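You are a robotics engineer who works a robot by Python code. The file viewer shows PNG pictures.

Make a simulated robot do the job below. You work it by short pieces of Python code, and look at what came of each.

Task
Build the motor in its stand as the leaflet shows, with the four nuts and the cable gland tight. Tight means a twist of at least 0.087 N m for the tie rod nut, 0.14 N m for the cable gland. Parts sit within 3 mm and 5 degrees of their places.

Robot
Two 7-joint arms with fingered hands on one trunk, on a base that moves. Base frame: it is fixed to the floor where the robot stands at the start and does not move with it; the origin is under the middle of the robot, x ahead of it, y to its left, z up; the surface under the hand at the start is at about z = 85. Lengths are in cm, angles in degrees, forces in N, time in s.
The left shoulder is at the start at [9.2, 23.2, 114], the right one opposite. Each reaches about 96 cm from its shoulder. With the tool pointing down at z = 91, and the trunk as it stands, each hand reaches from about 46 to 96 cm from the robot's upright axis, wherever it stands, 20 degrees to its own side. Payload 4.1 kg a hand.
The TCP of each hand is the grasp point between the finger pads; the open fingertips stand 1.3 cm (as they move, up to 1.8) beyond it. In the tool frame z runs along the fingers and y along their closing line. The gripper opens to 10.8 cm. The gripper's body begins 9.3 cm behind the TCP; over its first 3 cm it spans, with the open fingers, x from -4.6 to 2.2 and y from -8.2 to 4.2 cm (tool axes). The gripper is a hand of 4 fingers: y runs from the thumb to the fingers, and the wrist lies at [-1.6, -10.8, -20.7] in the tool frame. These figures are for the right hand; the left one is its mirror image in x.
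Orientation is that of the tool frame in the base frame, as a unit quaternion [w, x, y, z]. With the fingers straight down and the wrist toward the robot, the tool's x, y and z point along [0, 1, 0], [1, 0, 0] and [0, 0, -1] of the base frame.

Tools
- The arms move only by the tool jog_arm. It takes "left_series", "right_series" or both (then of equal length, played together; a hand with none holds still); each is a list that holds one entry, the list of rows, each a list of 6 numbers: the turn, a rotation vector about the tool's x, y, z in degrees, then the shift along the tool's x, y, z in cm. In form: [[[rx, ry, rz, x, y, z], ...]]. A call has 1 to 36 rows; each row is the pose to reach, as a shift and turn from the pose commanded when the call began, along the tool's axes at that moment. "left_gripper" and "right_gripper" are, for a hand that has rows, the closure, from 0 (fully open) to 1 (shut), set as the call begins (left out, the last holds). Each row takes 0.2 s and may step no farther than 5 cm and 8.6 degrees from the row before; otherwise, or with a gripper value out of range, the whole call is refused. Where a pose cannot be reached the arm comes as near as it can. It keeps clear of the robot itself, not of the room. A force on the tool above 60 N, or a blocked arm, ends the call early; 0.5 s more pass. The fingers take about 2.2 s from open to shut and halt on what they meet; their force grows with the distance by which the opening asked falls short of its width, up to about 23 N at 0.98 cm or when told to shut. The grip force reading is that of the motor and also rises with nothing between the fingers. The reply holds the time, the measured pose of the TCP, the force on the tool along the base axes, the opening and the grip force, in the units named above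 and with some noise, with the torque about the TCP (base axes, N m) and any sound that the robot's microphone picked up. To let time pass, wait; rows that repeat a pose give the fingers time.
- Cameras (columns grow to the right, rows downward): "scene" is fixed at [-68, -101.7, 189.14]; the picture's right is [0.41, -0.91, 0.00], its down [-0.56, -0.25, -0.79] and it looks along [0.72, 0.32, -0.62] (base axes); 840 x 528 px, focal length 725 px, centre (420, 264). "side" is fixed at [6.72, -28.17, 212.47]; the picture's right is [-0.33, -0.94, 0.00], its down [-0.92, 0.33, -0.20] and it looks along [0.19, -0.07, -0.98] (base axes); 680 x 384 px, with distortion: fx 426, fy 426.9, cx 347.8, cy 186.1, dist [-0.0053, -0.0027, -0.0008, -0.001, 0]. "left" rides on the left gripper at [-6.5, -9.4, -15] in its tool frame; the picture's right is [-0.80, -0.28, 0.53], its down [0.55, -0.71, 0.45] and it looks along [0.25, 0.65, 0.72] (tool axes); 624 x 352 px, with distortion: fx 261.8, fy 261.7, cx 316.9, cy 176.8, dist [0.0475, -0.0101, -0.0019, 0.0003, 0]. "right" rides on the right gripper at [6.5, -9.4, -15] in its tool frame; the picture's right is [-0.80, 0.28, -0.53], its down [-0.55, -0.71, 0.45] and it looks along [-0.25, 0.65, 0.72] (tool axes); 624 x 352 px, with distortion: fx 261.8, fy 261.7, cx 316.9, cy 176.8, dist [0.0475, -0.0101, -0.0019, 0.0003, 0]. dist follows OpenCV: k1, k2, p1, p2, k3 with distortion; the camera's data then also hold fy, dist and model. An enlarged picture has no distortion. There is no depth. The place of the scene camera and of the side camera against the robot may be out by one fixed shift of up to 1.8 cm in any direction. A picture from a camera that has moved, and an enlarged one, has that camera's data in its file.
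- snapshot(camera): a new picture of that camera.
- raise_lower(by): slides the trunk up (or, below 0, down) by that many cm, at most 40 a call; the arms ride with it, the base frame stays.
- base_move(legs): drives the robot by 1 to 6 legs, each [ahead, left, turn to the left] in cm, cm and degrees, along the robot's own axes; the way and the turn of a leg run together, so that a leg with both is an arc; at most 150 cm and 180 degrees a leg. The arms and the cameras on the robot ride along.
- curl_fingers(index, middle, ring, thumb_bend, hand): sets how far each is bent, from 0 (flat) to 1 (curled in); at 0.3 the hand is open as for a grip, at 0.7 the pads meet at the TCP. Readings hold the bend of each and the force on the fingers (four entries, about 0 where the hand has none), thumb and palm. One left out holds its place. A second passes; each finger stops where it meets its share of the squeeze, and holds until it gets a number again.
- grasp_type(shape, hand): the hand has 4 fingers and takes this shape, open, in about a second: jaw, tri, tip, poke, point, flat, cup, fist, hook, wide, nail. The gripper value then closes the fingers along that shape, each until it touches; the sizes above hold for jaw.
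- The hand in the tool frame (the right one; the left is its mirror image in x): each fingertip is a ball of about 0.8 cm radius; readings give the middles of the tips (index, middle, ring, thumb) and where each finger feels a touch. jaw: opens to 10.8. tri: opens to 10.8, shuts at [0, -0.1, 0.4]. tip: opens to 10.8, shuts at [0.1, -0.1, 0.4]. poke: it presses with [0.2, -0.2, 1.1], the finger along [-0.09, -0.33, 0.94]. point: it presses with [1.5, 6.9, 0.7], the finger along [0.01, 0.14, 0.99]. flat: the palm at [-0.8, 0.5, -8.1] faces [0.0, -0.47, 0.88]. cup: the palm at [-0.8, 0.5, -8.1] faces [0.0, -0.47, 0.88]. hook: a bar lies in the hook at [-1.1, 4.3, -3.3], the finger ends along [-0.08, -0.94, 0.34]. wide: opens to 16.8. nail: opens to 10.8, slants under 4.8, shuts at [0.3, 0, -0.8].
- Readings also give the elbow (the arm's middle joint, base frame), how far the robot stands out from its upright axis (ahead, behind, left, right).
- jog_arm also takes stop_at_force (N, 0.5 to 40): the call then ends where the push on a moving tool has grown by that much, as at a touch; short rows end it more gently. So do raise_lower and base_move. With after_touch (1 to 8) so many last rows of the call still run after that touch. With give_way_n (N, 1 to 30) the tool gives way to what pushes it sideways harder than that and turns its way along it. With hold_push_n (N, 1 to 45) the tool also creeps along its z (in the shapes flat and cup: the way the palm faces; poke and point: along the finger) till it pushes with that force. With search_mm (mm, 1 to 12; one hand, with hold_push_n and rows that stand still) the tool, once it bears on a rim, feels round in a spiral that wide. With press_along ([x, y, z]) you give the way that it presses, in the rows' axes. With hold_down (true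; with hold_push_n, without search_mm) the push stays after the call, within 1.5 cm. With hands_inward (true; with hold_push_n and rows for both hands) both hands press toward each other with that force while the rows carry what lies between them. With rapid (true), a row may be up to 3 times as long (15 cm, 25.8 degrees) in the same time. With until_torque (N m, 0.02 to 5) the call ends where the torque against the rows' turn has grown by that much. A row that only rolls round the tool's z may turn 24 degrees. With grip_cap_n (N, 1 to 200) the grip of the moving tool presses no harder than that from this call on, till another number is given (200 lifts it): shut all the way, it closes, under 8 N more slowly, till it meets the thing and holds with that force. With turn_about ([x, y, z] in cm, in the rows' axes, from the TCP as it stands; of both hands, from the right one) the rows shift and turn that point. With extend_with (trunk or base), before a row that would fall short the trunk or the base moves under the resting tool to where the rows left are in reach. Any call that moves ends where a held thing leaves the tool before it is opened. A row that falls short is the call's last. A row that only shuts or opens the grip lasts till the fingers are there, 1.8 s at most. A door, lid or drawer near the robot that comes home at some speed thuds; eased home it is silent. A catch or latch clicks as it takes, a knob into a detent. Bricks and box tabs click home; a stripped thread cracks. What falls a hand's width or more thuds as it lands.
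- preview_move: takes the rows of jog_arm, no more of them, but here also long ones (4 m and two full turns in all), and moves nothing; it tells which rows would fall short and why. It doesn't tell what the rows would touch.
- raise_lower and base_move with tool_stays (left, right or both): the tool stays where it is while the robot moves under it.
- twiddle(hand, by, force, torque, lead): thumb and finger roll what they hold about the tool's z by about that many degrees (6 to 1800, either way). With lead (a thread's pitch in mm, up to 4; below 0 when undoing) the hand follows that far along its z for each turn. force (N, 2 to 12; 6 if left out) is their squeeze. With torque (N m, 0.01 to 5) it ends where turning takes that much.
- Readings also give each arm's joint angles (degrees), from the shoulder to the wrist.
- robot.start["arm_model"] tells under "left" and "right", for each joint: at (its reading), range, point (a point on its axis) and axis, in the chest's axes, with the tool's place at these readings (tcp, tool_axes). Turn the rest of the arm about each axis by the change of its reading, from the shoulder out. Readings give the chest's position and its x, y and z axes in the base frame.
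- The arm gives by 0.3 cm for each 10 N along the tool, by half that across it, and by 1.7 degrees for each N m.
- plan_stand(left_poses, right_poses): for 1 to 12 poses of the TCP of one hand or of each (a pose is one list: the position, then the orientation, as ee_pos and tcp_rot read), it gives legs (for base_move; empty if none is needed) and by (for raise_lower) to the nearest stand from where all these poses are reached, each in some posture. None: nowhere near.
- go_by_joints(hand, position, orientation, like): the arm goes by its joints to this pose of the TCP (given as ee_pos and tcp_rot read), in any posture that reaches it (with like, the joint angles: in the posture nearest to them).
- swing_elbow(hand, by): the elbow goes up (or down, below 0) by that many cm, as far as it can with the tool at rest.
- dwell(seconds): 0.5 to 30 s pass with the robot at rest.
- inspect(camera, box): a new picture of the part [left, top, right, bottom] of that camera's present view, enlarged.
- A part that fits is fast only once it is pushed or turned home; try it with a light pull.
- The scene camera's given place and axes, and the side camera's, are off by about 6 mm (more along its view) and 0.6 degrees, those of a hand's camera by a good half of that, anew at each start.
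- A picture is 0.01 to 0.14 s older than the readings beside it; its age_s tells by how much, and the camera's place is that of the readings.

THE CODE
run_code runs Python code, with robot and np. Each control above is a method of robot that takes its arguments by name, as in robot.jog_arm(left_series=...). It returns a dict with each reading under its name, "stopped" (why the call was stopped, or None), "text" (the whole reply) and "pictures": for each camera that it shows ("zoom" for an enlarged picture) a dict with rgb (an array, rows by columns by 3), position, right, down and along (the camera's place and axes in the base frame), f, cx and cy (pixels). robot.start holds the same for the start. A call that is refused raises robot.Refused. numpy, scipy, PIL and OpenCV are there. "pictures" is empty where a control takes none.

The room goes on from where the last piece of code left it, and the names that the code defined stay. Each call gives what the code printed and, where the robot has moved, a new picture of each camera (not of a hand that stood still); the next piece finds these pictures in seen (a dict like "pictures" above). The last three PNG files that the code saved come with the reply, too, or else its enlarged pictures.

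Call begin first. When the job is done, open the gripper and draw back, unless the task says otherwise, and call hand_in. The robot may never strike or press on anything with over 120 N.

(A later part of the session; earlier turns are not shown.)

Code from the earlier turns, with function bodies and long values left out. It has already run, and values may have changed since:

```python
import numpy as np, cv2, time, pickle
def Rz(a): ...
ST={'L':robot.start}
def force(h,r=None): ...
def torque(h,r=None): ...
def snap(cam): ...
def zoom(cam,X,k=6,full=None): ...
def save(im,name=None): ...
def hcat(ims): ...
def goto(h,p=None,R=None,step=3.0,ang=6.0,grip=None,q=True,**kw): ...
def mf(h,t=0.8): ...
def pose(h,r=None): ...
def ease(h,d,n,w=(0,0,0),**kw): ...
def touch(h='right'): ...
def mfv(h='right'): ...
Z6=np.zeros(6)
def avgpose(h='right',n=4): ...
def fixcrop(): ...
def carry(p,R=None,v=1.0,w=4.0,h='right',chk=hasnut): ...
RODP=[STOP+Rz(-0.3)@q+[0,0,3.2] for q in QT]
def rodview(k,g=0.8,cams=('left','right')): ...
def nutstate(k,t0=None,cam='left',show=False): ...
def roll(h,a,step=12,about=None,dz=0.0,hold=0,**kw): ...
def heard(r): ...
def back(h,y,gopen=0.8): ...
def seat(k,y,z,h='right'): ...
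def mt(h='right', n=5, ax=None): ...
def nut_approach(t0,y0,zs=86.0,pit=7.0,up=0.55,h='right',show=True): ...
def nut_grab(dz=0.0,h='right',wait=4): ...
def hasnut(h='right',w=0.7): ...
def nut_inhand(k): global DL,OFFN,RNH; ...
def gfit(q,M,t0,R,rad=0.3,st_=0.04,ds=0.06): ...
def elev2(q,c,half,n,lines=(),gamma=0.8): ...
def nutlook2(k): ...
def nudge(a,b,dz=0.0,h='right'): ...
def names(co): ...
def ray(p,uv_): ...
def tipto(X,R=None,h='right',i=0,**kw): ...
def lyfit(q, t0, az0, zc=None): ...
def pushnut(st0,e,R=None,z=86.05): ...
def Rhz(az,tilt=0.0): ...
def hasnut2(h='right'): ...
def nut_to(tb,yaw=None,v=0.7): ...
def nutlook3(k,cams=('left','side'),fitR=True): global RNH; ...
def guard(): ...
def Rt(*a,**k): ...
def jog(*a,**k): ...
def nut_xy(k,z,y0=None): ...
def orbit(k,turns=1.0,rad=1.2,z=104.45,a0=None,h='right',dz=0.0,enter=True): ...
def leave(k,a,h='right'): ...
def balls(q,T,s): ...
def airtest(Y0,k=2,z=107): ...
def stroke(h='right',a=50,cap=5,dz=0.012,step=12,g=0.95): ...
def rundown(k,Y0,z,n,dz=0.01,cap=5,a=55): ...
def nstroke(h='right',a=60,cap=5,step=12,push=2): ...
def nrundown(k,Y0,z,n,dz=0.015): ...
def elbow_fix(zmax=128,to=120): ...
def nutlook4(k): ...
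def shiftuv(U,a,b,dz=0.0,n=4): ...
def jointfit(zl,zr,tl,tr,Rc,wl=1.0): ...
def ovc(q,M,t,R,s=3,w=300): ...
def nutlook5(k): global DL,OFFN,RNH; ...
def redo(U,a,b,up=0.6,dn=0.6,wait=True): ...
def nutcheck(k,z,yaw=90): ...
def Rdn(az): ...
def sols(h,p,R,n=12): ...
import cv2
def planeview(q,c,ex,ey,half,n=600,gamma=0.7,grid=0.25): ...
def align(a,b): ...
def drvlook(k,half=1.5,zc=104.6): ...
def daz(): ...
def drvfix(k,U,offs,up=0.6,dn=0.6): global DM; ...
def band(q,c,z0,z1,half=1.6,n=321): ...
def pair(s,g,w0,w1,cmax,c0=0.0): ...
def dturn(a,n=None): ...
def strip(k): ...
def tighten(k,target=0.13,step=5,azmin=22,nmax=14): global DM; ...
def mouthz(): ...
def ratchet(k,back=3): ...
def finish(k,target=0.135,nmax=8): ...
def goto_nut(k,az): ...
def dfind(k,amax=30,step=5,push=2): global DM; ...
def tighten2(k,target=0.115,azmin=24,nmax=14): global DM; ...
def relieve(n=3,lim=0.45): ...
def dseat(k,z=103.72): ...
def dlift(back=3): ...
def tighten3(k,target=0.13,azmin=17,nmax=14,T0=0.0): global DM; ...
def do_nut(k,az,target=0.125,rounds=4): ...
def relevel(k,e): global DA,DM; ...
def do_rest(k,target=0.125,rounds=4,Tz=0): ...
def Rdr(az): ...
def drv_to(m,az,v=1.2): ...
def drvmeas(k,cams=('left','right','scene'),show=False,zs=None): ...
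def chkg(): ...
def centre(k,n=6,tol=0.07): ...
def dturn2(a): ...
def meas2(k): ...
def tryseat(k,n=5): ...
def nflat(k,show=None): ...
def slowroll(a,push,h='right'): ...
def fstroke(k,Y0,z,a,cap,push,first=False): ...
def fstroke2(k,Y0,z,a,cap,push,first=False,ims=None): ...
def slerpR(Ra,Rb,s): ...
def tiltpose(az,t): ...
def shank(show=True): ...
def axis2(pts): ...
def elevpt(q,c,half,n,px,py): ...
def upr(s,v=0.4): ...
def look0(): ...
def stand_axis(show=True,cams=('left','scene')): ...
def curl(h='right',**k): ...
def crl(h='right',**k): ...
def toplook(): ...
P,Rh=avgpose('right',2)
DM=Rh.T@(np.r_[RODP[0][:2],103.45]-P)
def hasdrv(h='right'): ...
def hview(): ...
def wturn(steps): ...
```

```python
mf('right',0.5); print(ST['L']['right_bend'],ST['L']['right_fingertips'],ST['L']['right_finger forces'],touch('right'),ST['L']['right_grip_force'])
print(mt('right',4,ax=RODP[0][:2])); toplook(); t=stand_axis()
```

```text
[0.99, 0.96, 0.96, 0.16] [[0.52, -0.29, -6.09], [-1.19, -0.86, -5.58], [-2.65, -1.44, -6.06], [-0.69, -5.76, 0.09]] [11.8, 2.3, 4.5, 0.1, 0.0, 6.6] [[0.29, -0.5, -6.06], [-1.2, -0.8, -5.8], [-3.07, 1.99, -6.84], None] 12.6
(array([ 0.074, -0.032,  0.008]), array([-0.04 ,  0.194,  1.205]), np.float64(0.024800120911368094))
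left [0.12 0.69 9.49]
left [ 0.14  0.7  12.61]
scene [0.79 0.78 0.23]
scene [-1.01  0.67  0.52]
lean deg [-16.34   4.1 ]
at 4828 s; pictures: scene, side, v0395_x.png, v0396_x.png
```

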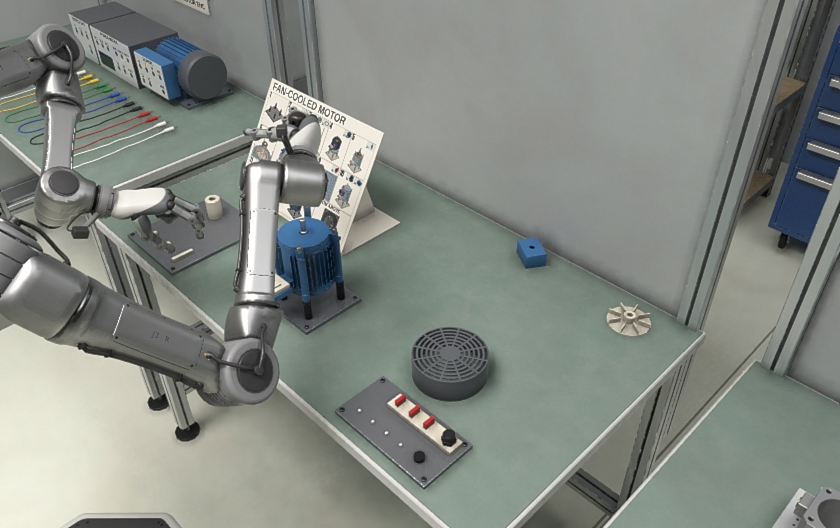

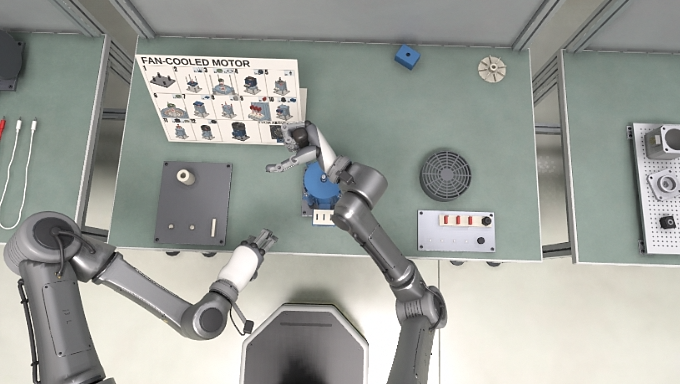

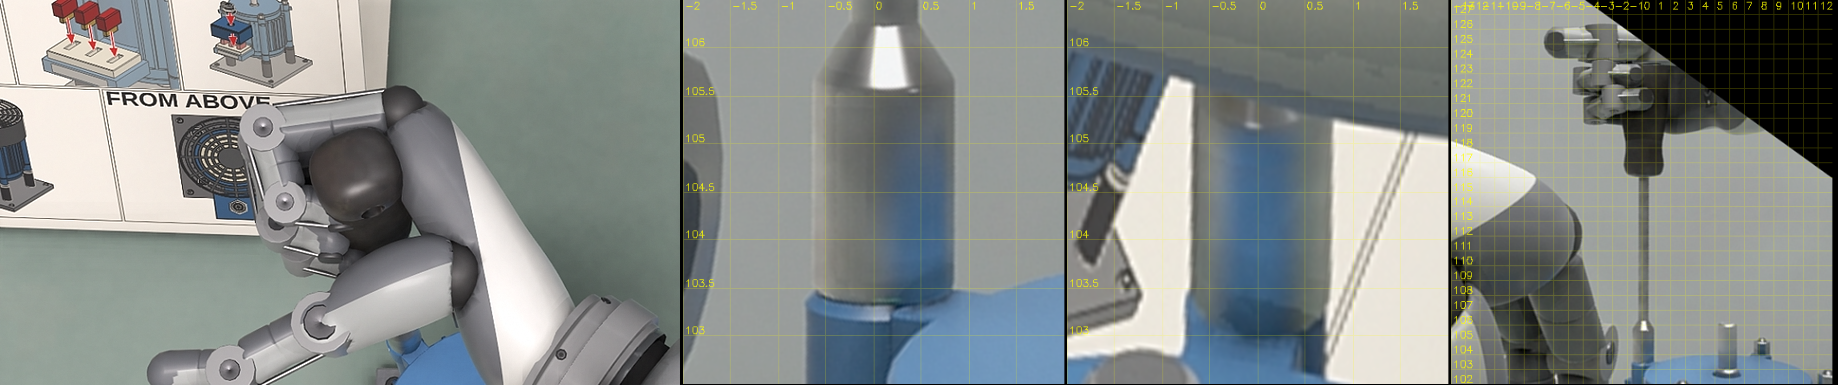

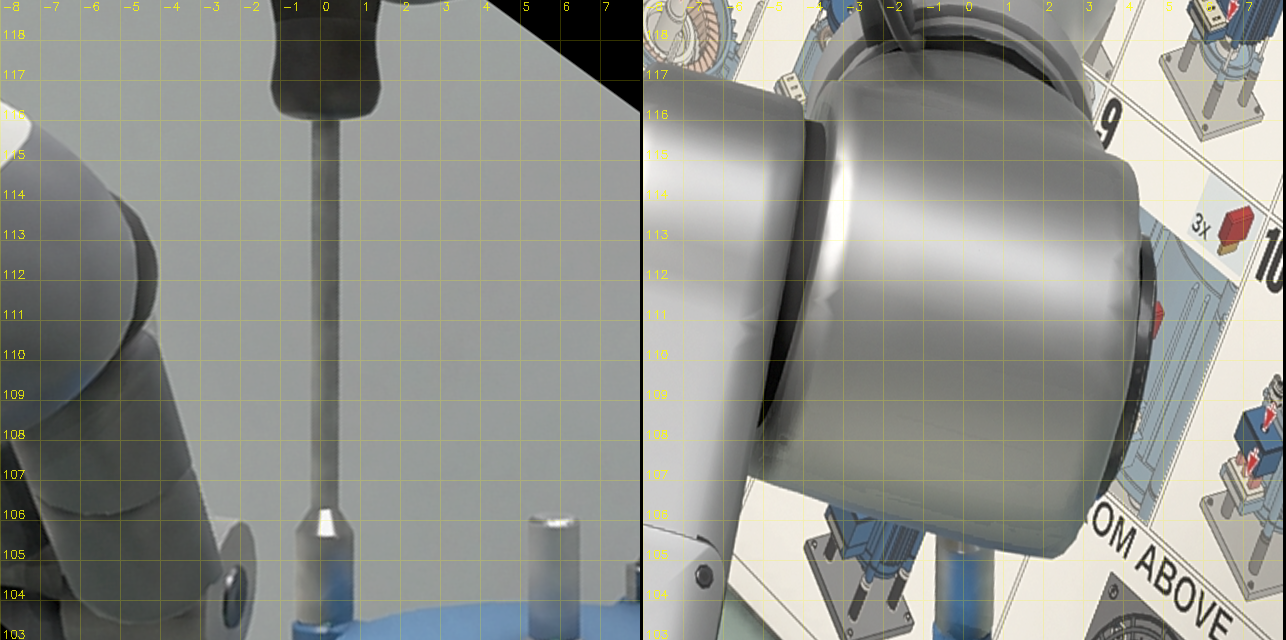

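```python
P,Rh=avgpose('right',2); DM=Rh.T@(np.r_[RODP[0][:2],103.45]-P); print(DM)
wturn([8,8,8])
toplook()
```

```text
[-20.039   0.055  -6.768]
az 86.3 Tz 0.044 (sd 0.021) Txy [ 0.06 -0.  ] F [-0.4  0.4  1.2] z 103.50 [13.1, 3.6, 2.7, 0.1, 0.0, 6.0]  []
az 79.7 Tz -0.007 (sd 0.018) Txy [ 0.17 -0.01] F [0.1 0.8 1.5] z 103.62 [12.2, 9.9, 4.5, 0.0, 0.0, 17.7] stopped in row 6 (right hand): the held thing left the tool; the commanded pose is now the measured one []
at 4839 s; pictures: scene, right, side, v0397_x.png, v0398_x.png
```

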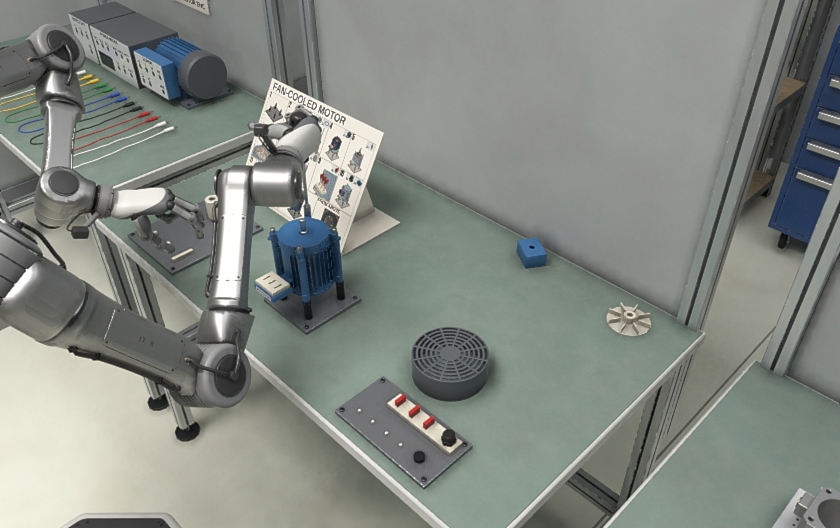

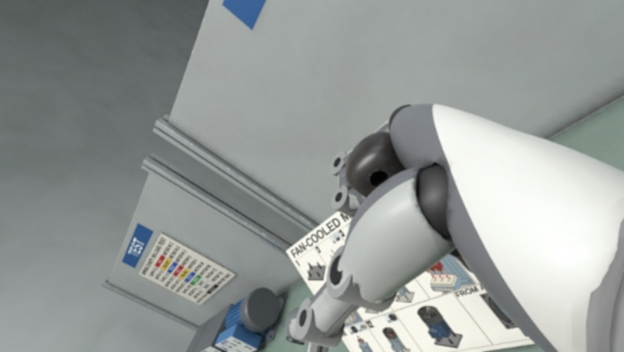

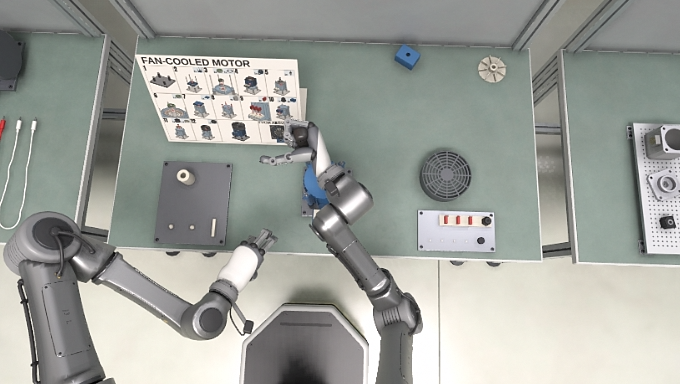

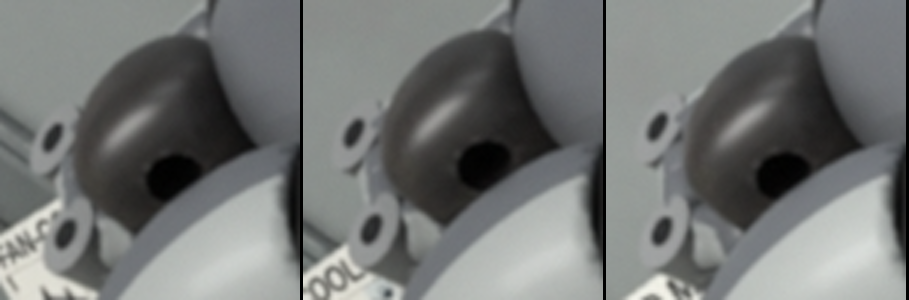

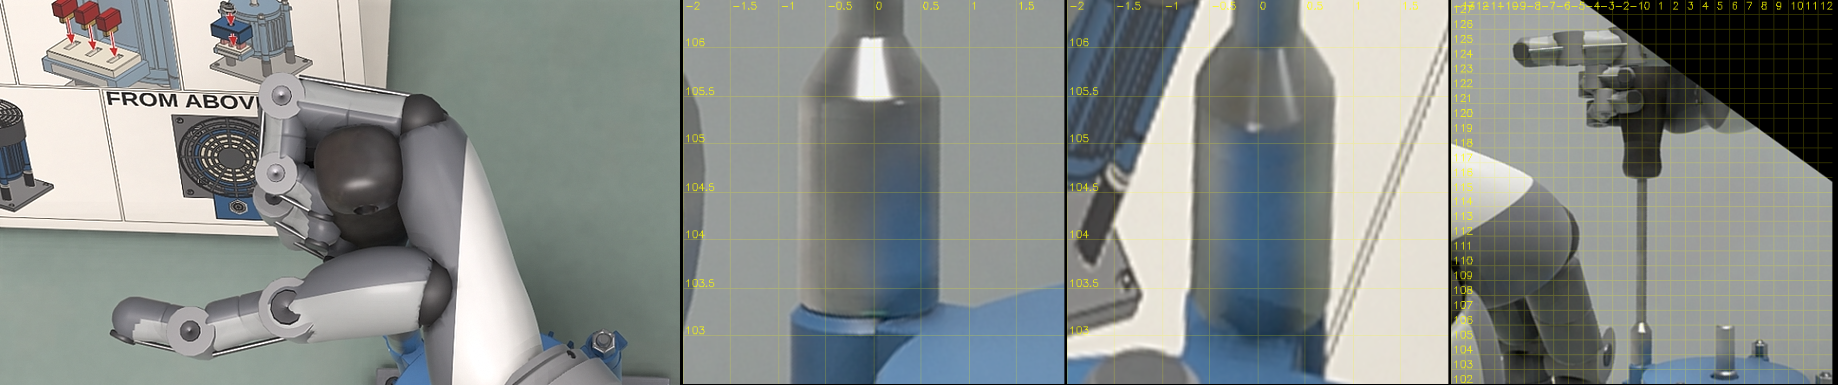

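```python
P,Rh=avgpose('right',2); DM=Rh.T@(np.r_[RODP[0][:2],103.45]-P); print(DM, np.round(ST['L']['right_joint angles']))
relieve(2)
wturn([6,6,6])
toplook(); print(ST['L']['heard'], np.round(ST['L']['right_joint angles']))
```

```text
[-20.19   -0.341  -6.577] [ 30.  13. -21. 112.  30. -39.  88.]
relieve [-0.49  0.29]
relieve [-0.4   0.28]
az 73.8 Tz -0.013 (sd 0.016) Txy [0.1  0.02] F [-0.1  0.6  3.4] z 103.37 [8.1, 7.3, 7.8, 0.1, 0.0, 13.3]  []
az 68.0 Tz 0.011 (sd 0.019) Txy [0.16 0.06] F [-0.3  0.8  2.4] z 103.58 [5.3, 5.5, 7.9, 0.0, 0.1, 12.8]  []
relieve [-0.42  0.42]
az 62.0 Tz -0.002 (sd 0.034) Txy [0.07 0.04] F [-0.1  0.5  0.8] z 103.48 [7.3, 3.6, 9.9, 0.0, 0.0, 9.8]  []
thud [ 30.  11. -29. 108.  -9. -40. 120.]
at 4860 s; pictures: scene, right, side, v0399_x.png, v0400_x.png
```

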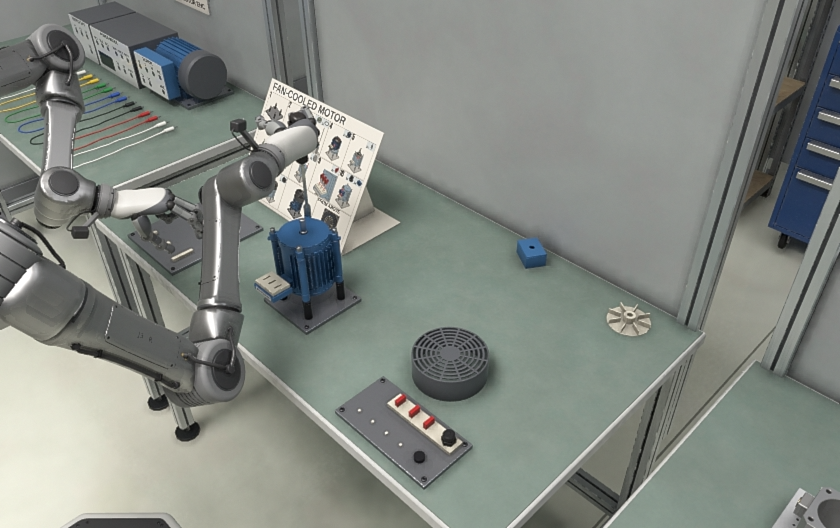

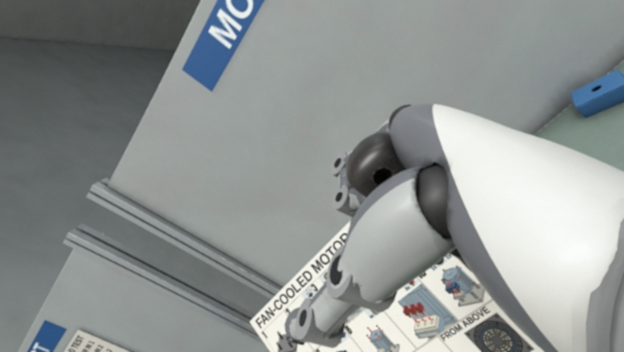

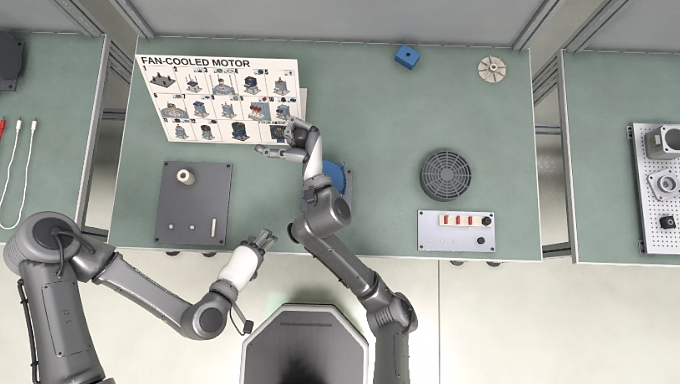

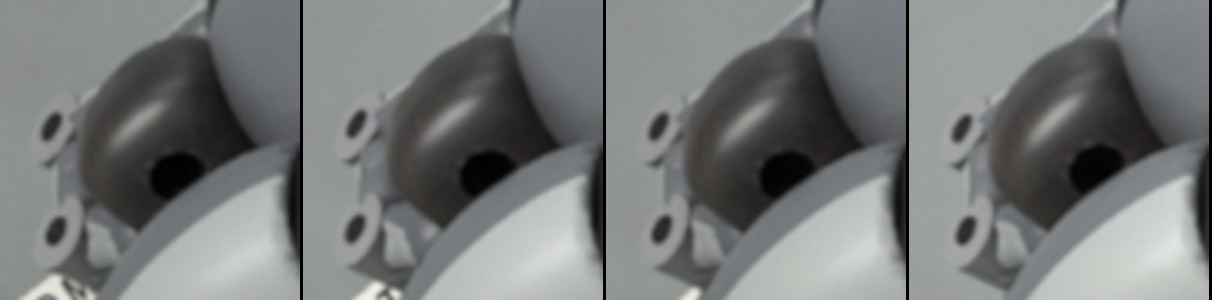

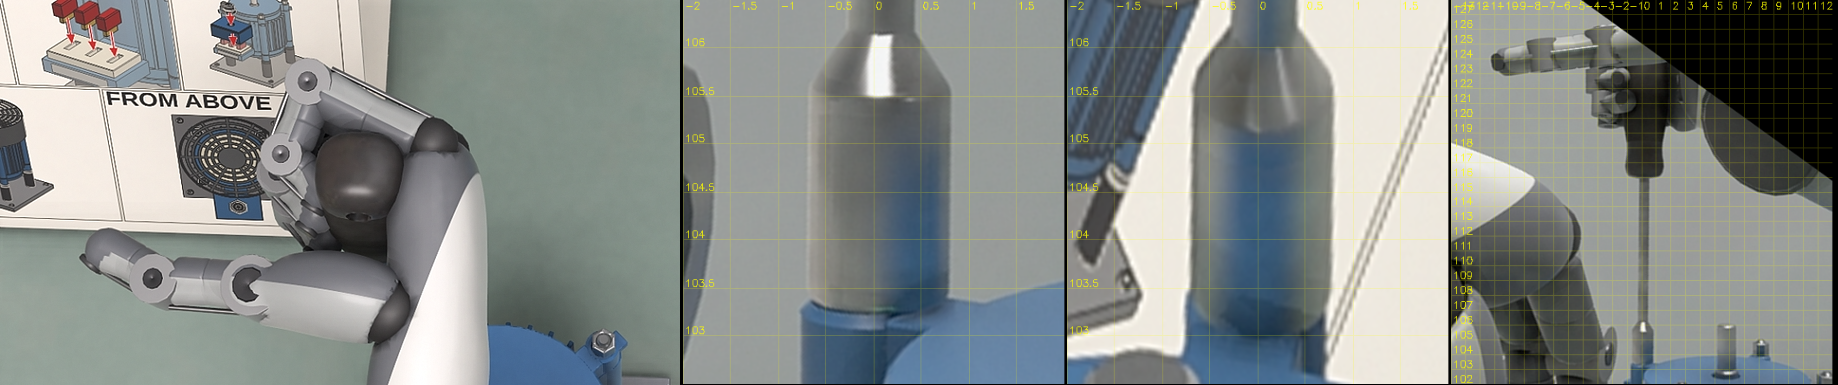

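```python
def utq(total,n,tq):
    Rh=pose('right')[1]; w=Rh.T@np.array([0,0,-1.0]); a0=daz()
    r=jog('right',[list(w*total*(i+1)/n)+[0,0,0] for i in range(n)],ok=True,turn_about=list(DM),until_torque=tq)
    P,Rh=pose('right'); T=torque('right')+np.cross((P-np.r_[RODP[0][:2],P[2]])/100,force('right'))
    print('turned %.2f'%(a0-daz()),'Tz',np.round(T,3),np.round(torque('right'),3),np.round(force('right'),1),r['stopped'],heard(r),r['right_finger forces']); return r
r=utq(4,14,0.09); print(mt('right',4,ax=RODP[0][:2]))
```

```text
turned 3.77 Tz [0.153 0.02  0.099] [-0.067  0.146  0.06 ] [0.2 1.5 3.7] None [] [7.8, 3.7, 12.2, 0.0, 0.1, 10.1]
(array([0.132, 0.017, 0.135]), array([-0.575,  1.434,  3.473]), np.float64(0.016383098093092276))
at 4866 s; pictures: scene, right, side
```

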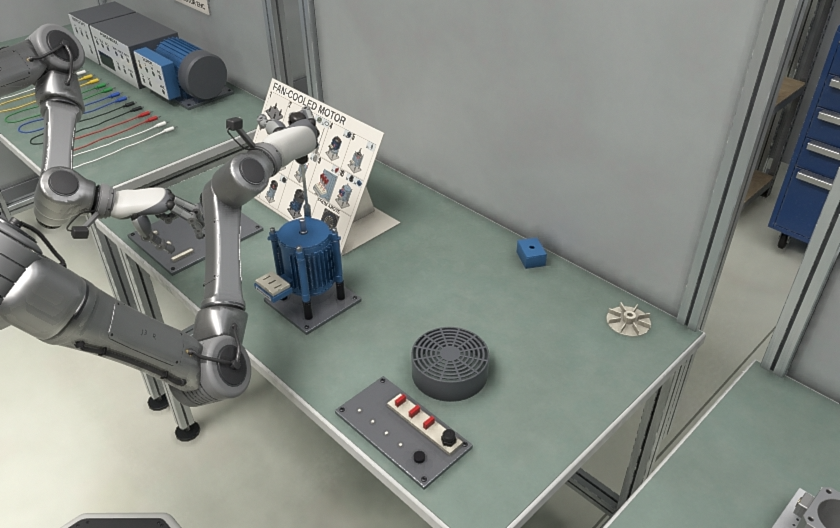

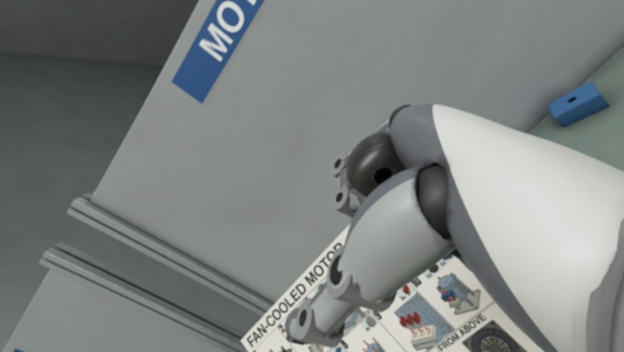

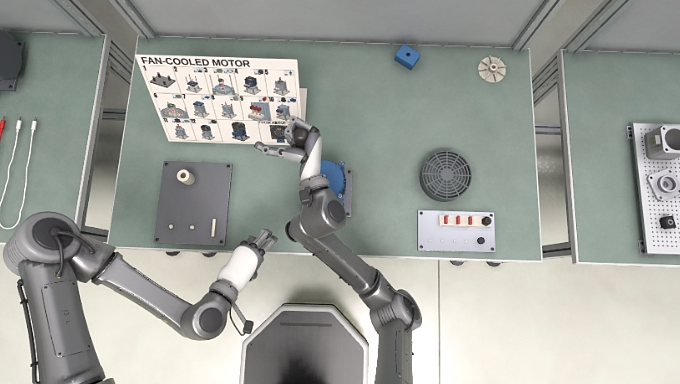

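```python
print(mt('right',8,ax=RODP[0][:2]), ST['L']['heard'])
for nm,R,p in [('A85',Rhz(85)@Rz(180),[45.2,-12.9,121.5]),('A70',Rhz(70)@Rz(180),[45.2,-12.9,121.5]),('A-5',Rhz(-5)@Rz(180),[44.9,-12.5,121.5]),('B85',Rhz(85),[45.2,-12.9,123])]:
    print(nm); s=sols('right',np.array(p),R); print(s)
from scipy.spatial.transform import Rotation as _Ro
def bpose(p,R):
    Rb=Rz(-21)@R; q=_Ro.from_matrix(Rb).as_quat(); return list(Rz(-21)@np.array(p,float))+[q[3],q[0],q[1],q[2]]
for y in (-87,-75):
    r=robot.plan_stand(right_poses=[bpose([65.3,-65.7,87.2],Rt(y)),bpose([65.3,-65.7,100],Rt(y))]); print(y,r['text'])
```

```text
(array([0.114, 0.025, 0.129]), array([-0.519,  1.185,  3.37 ]), np.float64(0.01726843437824678)) thud
A85
[(array([ 75.191,  36.61 , -94.021,  42.142,   8.871, 102.888, -23.197]), np.float64(3.4835803334588964e-14), np.float64(12.111926974116699), array([[-16.24 , -23.466, 133.909],
       [-14.113, -30.334, 135.474],
       [ -3.631, -34.769, 133.963],
       [ 21.783, -42.436, 129.087],
       [ 32.288, -42.233, 125.757],
       [ 54.176, -34.463, 123.119],
       [ 51.266, -29.8  , 123.119]])), (array([  60.824,   25.33 ,  -11.482,   51.153,  130.451, -110.505, -160.243]), np.float64(4.1407311066893804e-14), np.float64(4.495207218561845), array([[-16.24 , -23.466, 133.909],
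       [-14.318, -30.485, 134.993],
       [ -4.388, -33.66 , 130.181],
       [ 20.376, -39.683, 121.299],
       [ 31.364, -39.446, 122.141],
       [ 54.181, -34.46 , 123.121],
       [ 51.266, -29.8  , 123.119]])), (array([  90.662,   31.212, -117.594,   31.458, -144.967, -111.05 ,  161.672]), np.float64(7.539916617258697e-14), np.float64(3.94999589881985), array([[-16.24 , -23.466, 133.909],
       [-14.04 , -30.16 , 136.029],
       [ -2.892, -32.739, 136.972],
       [ 23.819, -36.609, 136.973],
       [ 34.778, -37.077, 135.889],
       [ 54.181, -34.46 , 123.119],
       [ 51.266, -29.8  , 123.119]]))]
A70
[(array([ 61.592,  44.649, -66.878,  62.985,  -8.402,  78.028, -12.774]), np.float64(4.9876490106127937e-14), np.float64(36.97234271016893), array([[-16.24 , -23.466, 133.909],
       [-14.304, -30.478, 135.017],
       [ -5.324, -36.949, 131.964],
       [ 17.395, -49.461, 124.501],
       [ 27.791, -47.187, 121.627],
       [ 48.289, -36.051, 123.119],
       [ 46.685, -30.795, 123.119]])), (array([ 55.862,  39.208, -50.463,  59.602, -22.98 ,  81.765,  -4.609]), np.float64(3.347181795626075e-14), np.float64(33.234659040177306), array([[-16.24 , -23.466, 133.909],
       [-14.417, -30.534, 134.84 ],
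       [ -5.592, -36.397, 130.416],
       [ 16.884, -47.586, 120.514],
       [ 27.549, -45.753, 118.415],
       [ 48.289, -36.051, 123.118],
       [ 46.685, -30.795, 123.119]])), (array([  48.312,   26.265,   -5.582,   75.304,  123.637,  -92.252, -149.908]), np.float64(2.928904742865511e-14), np.float64(22.091655145120455), array([[-16.24 , -23.466, 133.909],
       [-14.593, -30.602, 134.625],
       [ -6.12 , -34.555, 127.961],
       [ 15.786, -42.802, 114.524],
       [ 26.353, -41.837, 117.508],
       [ 48.294, -36.05 , 123.121],
       [ 46.685, -30.795, 123.119]]))]
A-5
[(array([ 63.936,  53.251, -84.084, 115.907, -34.864, -48.592,  22.456]), np.float64(5.612679156527263e-14), np.float64(28.09342560493782), array([[-16.24 , -23.466, 133.909],
       [-14.263, -30.454, 135.093],
       [ -5.901, -38.095, 133.212],
       [ 15.41 , -53.664, 127.566],
       [ 20.307, -44.651, 123.531],
       [ 23.337, -21.477, 123.117],
       [ 28.   , -18.566, 123.119]])), (array([ 39.989,  40.009, -54.137, 117.698, -21.453, -41.396, -15.435]), np.float64(2.052414778875604e-14), np.float64(26.302260546610427), array([[-16.24 , -23.466, 133.909],
       [-14.82 , -30.668, 134.415],
       [ -8.004, -37.318, 128.   ],
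       [  9.954, -50.46 , 112.73 ],
       [ 15.718, -41.066, 112.892],
       [ 23.337, -21.476, 123.119],
       [ 28.   , -18.566, 123.119]])), (array([ 33.452,  32.057, -44.995, 118.909, -13.889, -41.184, -32.617]), np.float64(6.200659298500302e-14), np.float64(25.091178777701785), array([[-16.24 , -23.466, 133.909],
       [-15.019, -30.713, 134.274],
       [ -8.892, -36.27 , 126.311],
       [  7.583, -46.958, 107.798],
       [ 13.745, -38.013, 109.668],
       [ 23.337, -21.476, 123.12 ],
       [ 28.   , -18.566, 123.119]]))]
B85
[(array([  66.329,   61.843,  -77.768,   93.475, -103.181,  -16.55 ,  -81.956]), np.float64(4.4040563364672695e-14), np.float64(50.52482767856995), array([[-16.24 , -23.466, 133.909],
       [-14.224, -30.429, 135.172],
       [ -6.716, -39.085, 134.446],
       [ 13.056, -57.271, 131.849],
       [ 22.34 , -52.284, 128.62 ],
       [ 32.615, -32.576, 121.378],
       [ 36.291, -28.49 , 121.381]])), (array([  31.83 ,   34.617,  -21.091,   91.955,  -86.893,   25.397, -135.238]), np.float64(7.074779293998134e-14), np.float64(36.76200167686835), array([[-16.24 , -23.466, 133.909],
       [-15.071, -30.723, 134.242],
       [ -9.282, -36.766, 126.381],
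       [  6.911, -49.459, 108.914],
       [ 17.367, -46.137, 109.975],
       [ 32.613, -32.574, 121.378],
       [ 36.291, -28.49 , 121.381]])), (array([ 35.334,  44.593, -40.437, 110.042,  28.734, -13.446, 118.827]), np.float64(7.345135475120834e-14), np.float64(33.958223553704116), array([[-16.24 , -23.466, 133.909],
       [-14.96 , -30.701, 134.312],
       [ -9.047, -38.209, 127.949],
       [  7.256, -53.812, 113.144],
       [ 15.633, -46.668, 113.672],
       [ 32.612, -32.573, 121.383],
       [ 36.291, -28.49 , 121.381]])), (array([ 29.443,  32.402, -23.628, 113.064,  50.586, -29.449,  88.151]), np.float64(5.588396701037702e-14), np.float64(30.935878257465887), array([[-16.24 , -23.466, 133.909],
       [-15.149, -30.737, 134.198],
       [ -9.693, -36.477, 125.885],
       [  5.723, -48.369, 107.194],
       [ 14.431, -42.511, 110.564],
       [ 32.613, -32.574, 121.384],
       [ 36.291, -28.49 , 121.381]])), (array([ 110.674,  -15.593,  138.153,  102.091,  -10.789, -108.747,  -24.543]), np.float64(3.5646569966809407e-14), np.float64(6.25293533717219), array([[-16.24 , -23.466, 133.909],
       [-14.179, -29.938, 136.739],
       [ -5.17 , -22.957, 138.123],
       [ 17.772,  -8.889, 140.169],
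       [ 25.081, -16.085, 136.135],
       [ 32.616, -32.577, 121.381],
       [ 36.291, -28.49 , 121.381]]))]
-87 legs: [[30.0, -7.5, 0.0]]
by: 0.0
-75 legs: [[22.5, -7.5, 0.0]]
by: -10.0
at 4870 s; pictures: scene, side
```

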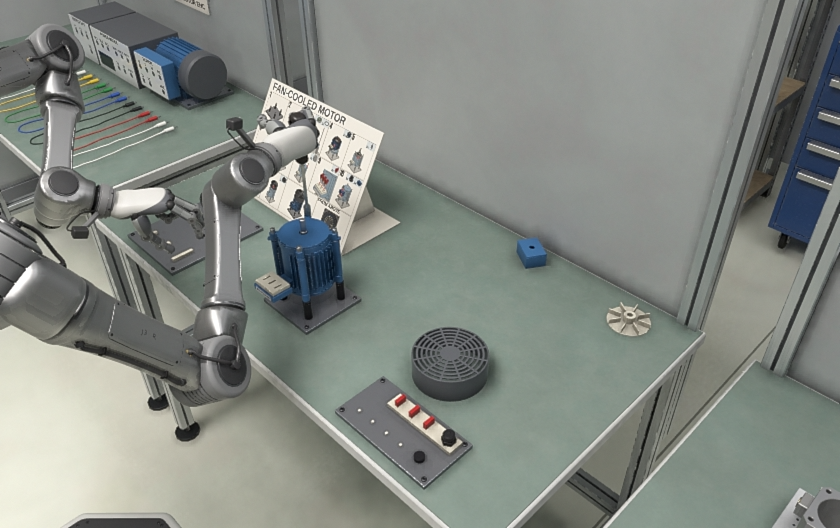

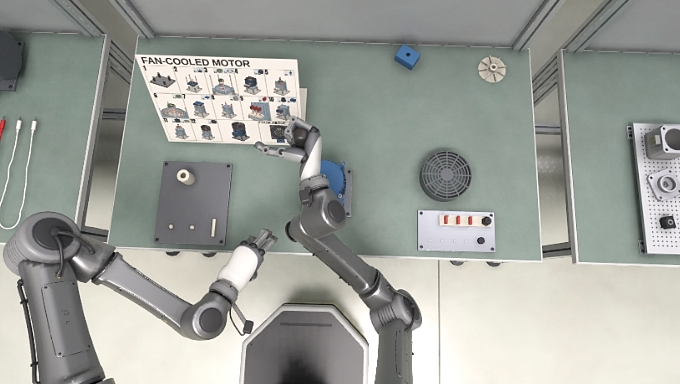

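```python
dturn(-2.5,n=4); relieve(3); T,F,sd=mt('right',4,ax=RODP[0][:2]); print(np.round(T,3),np.round(F,1))
if F[2]>1.5: ease('right',[0,0,0.1],2,ok=True)
q1=zoom('side',np.array([45,-12,124.]),6)
r=jog('right',[Z6],ok=True,grip_cap_n=12)
crl(index=0.9,middle=0.9,ring=0.9); mf('right',1.0); print(ST['L']['right_finger forces'],ST['L']['right_bend'])
crl(index=0.7,middle=0.7,ring=0.7); mf('right',1.0); print(ST['L']['right_finger forces'],ST['L']['right_bend'])
q2=zoom('side',np.array([45,-12,124.]),6); save(hcat([q1['rgb'],q2['rgb']])); save(look0())
```

```text
[ 0.108  0.017 -0.002] [-0.   0.5  2.8]
bend [0.95, 0.91, 0.92, 0.16] ff [2.1, 0.0, 0.3, 0.1, 0.1, 0.0] tips [[0.53, -0.82, -5.33], [-1.29, -1.02, -4.59], [-2.61, -1.7, -5.17], [-0.76, -6.31, 0.06]] F [ 0.9 -0.6  1.2]  []
[0.7, 0.0, 0.1, 0.1, 0.1, 0.6] [0.92, 0.9, 0.91, 0.16]
bend [0.9, 0.83, 0.83, 0.15] ff [0.1, 0.0, 0.1, 0.0, 0.0, 0.1] tips [[0.37, -1.37, -4.14], [-1.21, -0.59, -2.92], [-2.81, -0.81, -3.26], [-0.78, -6.38, 0.03]] F [-0.1  0.2 -0.4]  []
[0.1, 0.1, 0.0, 0.1, 0.0, 0.0] [0.87, 0.81, 0.8, 0.15]
at 4881 s; pictures: scene, right, side, v0401_x.png, v0402_x.png
```

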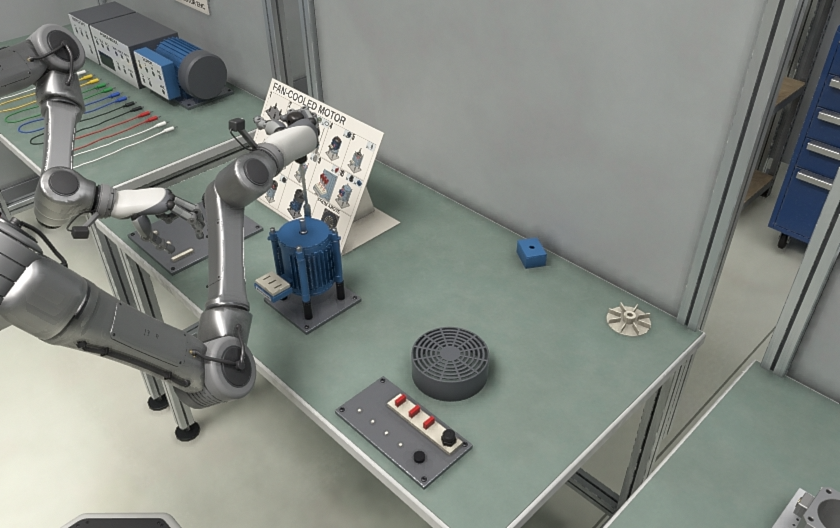

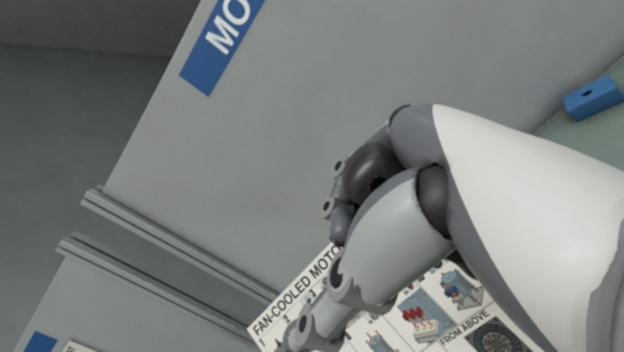

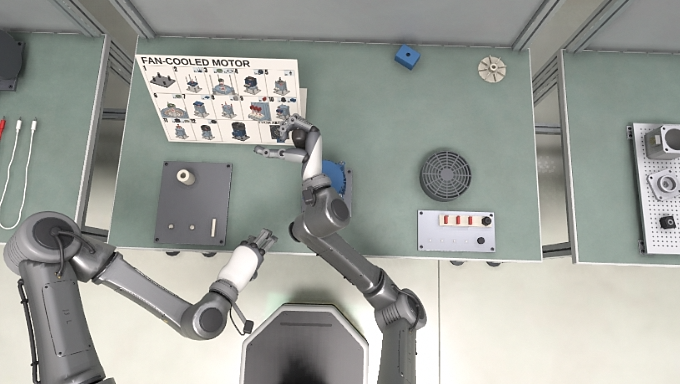

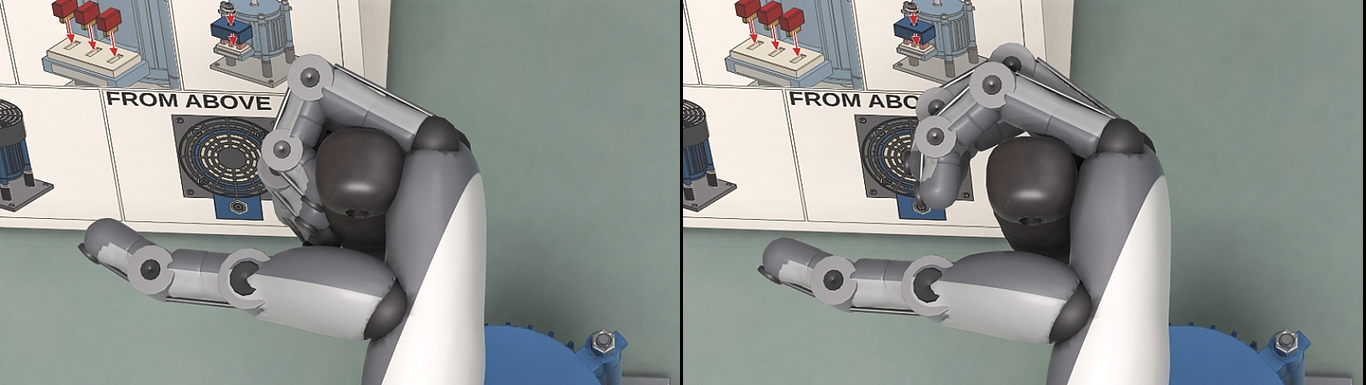

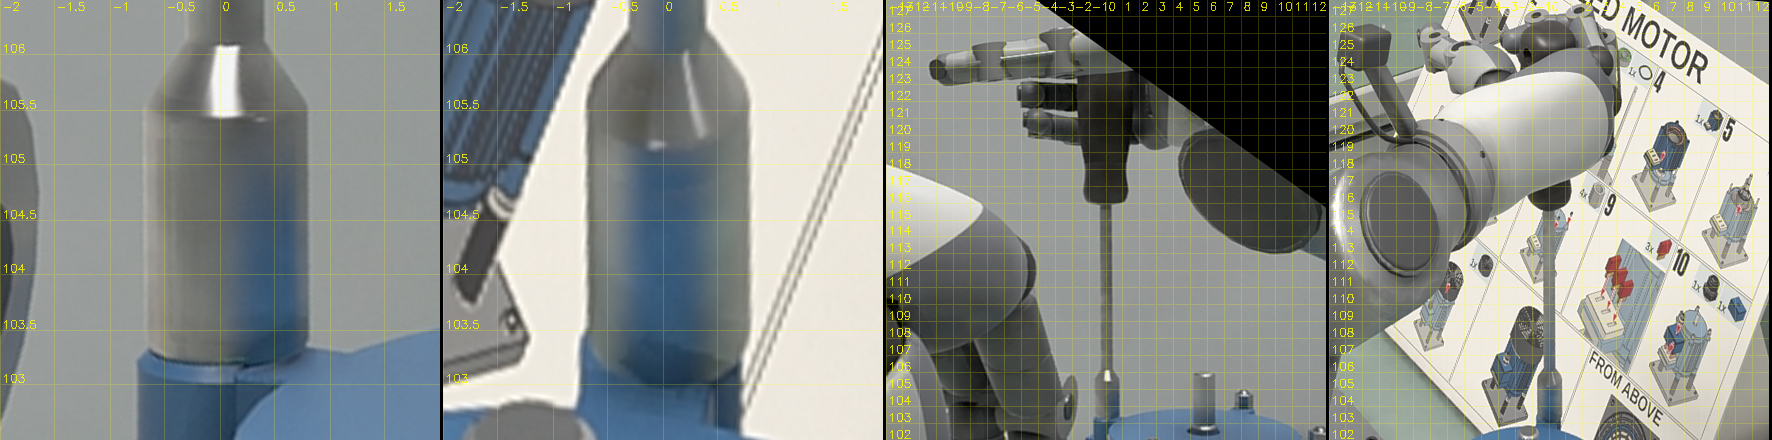

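```python
crl(index=0.55,middle=0.55,ring=0.55); mf('right',1.5); print(ST['L']['right_bend'])
P,Rh=pose('right'); carry(P-2.0*Rh[:,2]+0.3*Rh[:,1],v=0.3,chk=None)
t=stand_axis(False); q1=zoom('side',np.array([45,-12,124.]),6); save(q1['rgb']); print(ST['L']['right_bend'],ST['L']['right_fingertips'])
```

```text
bend [0.8, 0.72, 0.72, 0.37] ff [0.1, 0.0, 0.0, 0.0, 0.1, 0.0] tips [[0.59, -0.42, -1.81], [-0.98, 1.12, -0.7], [-2.74, 1.04, -1.03], [-0.61, -5.41, 0.37]] F [-0.1  0.4 -0.1]  []
[0.72, 0.55, 0.59, 0.44]
carry [ 47.52  -8.33 123.65]  [] [[0.27, -0.51, -5.43], None, None, None] 0.0 0.1
left [0.11 0.7  9.51]
left [ 0.17  0.7  13.08]
scene [ 0.09  0.72 19.76]
scene [ 0.85  0.62 14.41]
lean deg [ 6.57 -2.25]
[0.56, 0.55, 0.55, 0.43] [[0.76, 2.7, 0.38], [-1.04, 2.89, 0.43], [-2.79, 2.76, -0.05], [-0.51, -4.98, 0.29]]
at 4886 s; pictures: scene, right, side, v0403_x.png
```

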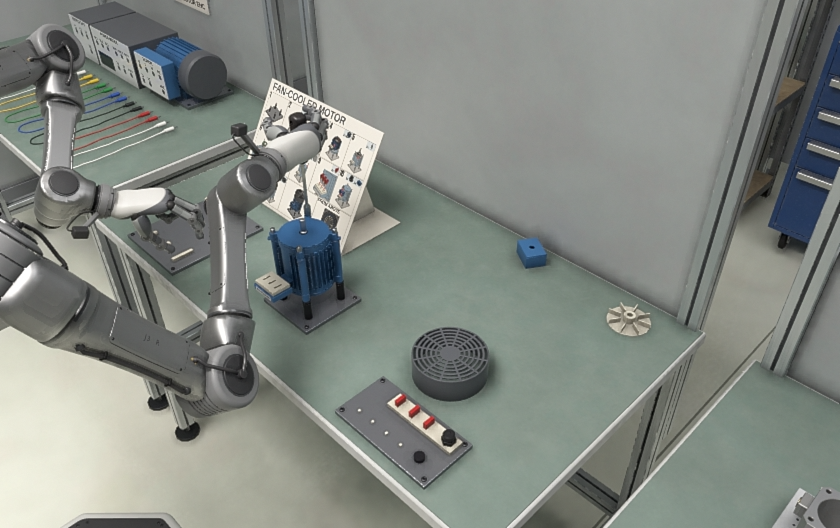

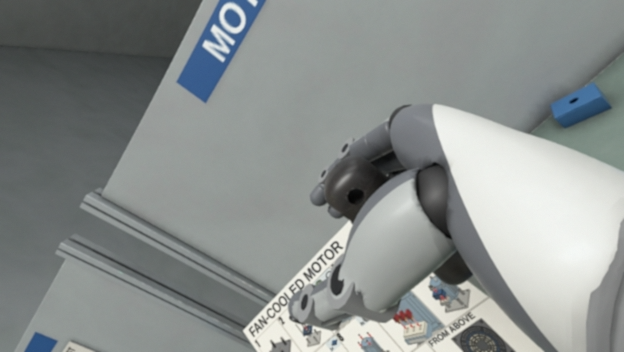

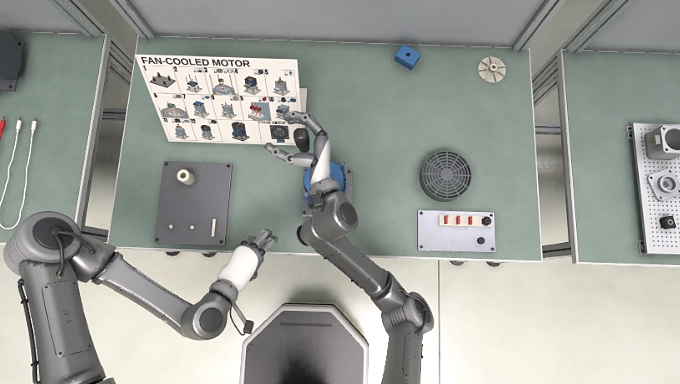

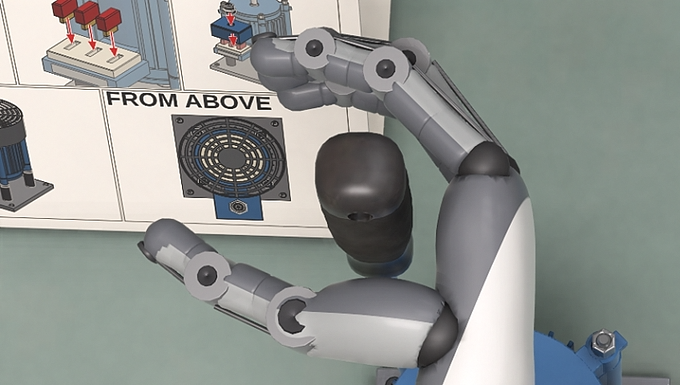

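```python
r=jog('right',[Z6]*5,grip=0.25,ok=True,grip_cap_n=200); print(ST['L']['right_fingertips'],ST['L']['right_shape'])
P,Rh=pose('right'); carry(P-12*Rh[:,2],v=1.0,chk=None)
goto('right',[38,-33,126],Rhz(50)); print(np.round(ST['L']['right_joint angles']))
for az,ro in ((40,-60),(25,-120),(10,-180)):
    goto('right',[38,-33,126],Rhz(az)@Rz(ro)); print(np.round(ST['L']['right_joint angles']),np.round(Rz(21)@np.array(ST['L']['right_elbow'])))
t=stand_axis(False); q1=zoom('side',np.array([45,-12,124.]),6); save(q1['rgb'])
```

```text
[[0.9, 4.82, 0.5], [-0.94, 4.8, 0.45], [-2.74, 4.82, -0.01], [-0.51, -4.81, 0.37]] jaw
carry [ 41.59 -18.82 123.67]  [] [[0.27, -0.51, -5.43], None, None, None] 0.0 0.0
[  8.  43. -13. 133.  -1. -42. 134.]
[  6.  20.  -0. 114. -38.   8. 100.] [ -9. -45.  98.]
[ 11.  19.  11. 105. -54.  41.  62.] [ -6. -44.  99.]
[ 12.  43.   6. 114. -83.  43.  52.] [ -5. -58. 108.]
left [0.12 0.69 8.63]
left [ 0.18  0.69 12.59]
scene [1.16 0.6  0.53]
scene [-1.11  0.72  9.07]
lean deg [-20.98   4.71]
at 4902 s; pictures: scene, right, side, v0404_x.png
```

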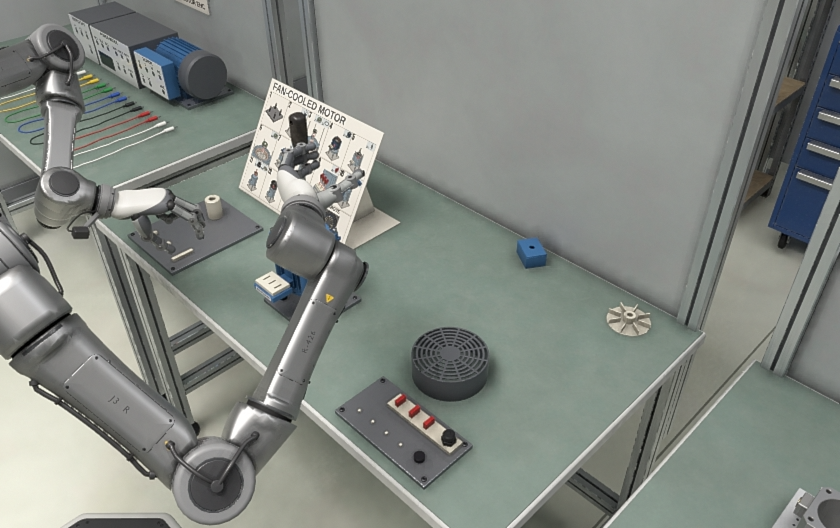

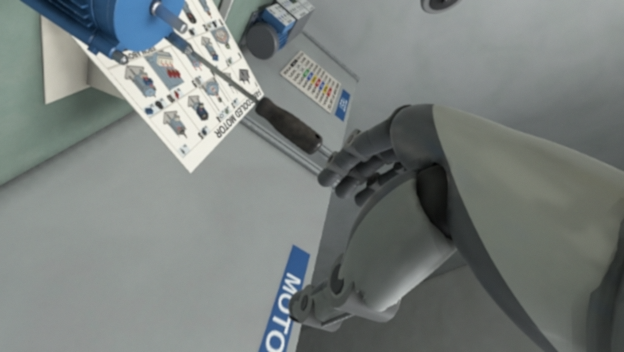

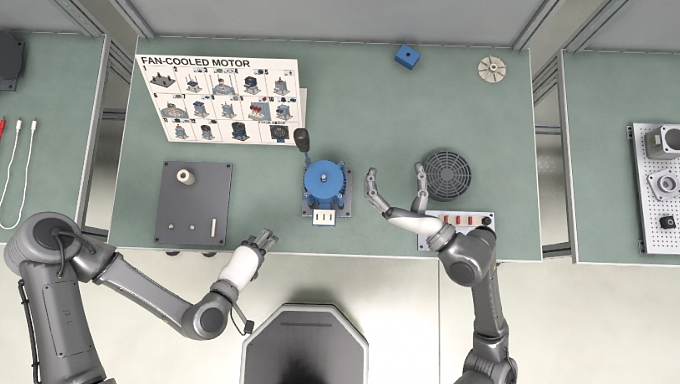

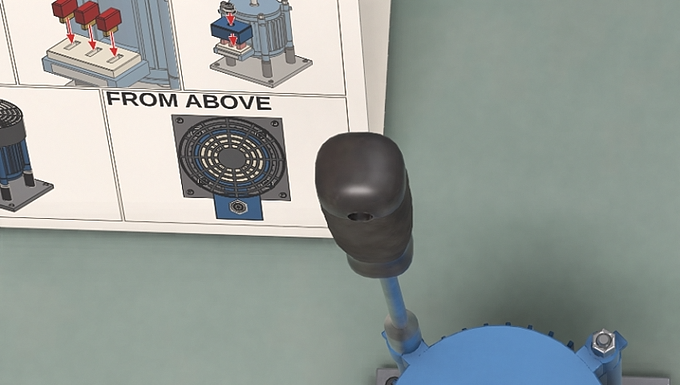

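```python
RA=Rhz(0)@Rz(180)
goto('right',[36,-24,123],Rhz(5)@Rz(180)); goto('right',[37,-12.5,121],RA)
print(np.round(ST['L']['right_joint angles']),np.round(Rz(21)@np.array(ST['L']['right_elbow'])),pose('right'))
c=np.r_[RODP[0][:2],119.]; ims=[]
for cam in ('left','right','scene'):
    q=zoom(cam,c,2.0 if cam!='scene' else 6); im,u=elev2(q,c,8,640); ims.append(im); print(cam,u)
save(hcat(ims))
```

```text
R p [ 37.09 -12.09 121.01] ypr [ 89.9  -0.1 -89.8] F [-0.9  0.4 -0.1] T [0.   0.02 0.01] w 7.91 g 0.0 stop: None
    
[  18.   15.  -10.  128. -147.   49.   86.] [ -1. -40.  99.] (array([ 37.087, -12.092, 121.01 ]), array([[-0.004,  0.002,  1.   ],
       [-0.002,  1.   , -0.002],
       [-1.   , -0.002, -0.004]]))
left [-0.248 -0.969  0.   ]
right [ 0.358 -0.934 -0.   ]
scene [ 0.827 -0.562 -0.   ]
at 4905 s; pictures: scene, right, side, v0405_x.png
```

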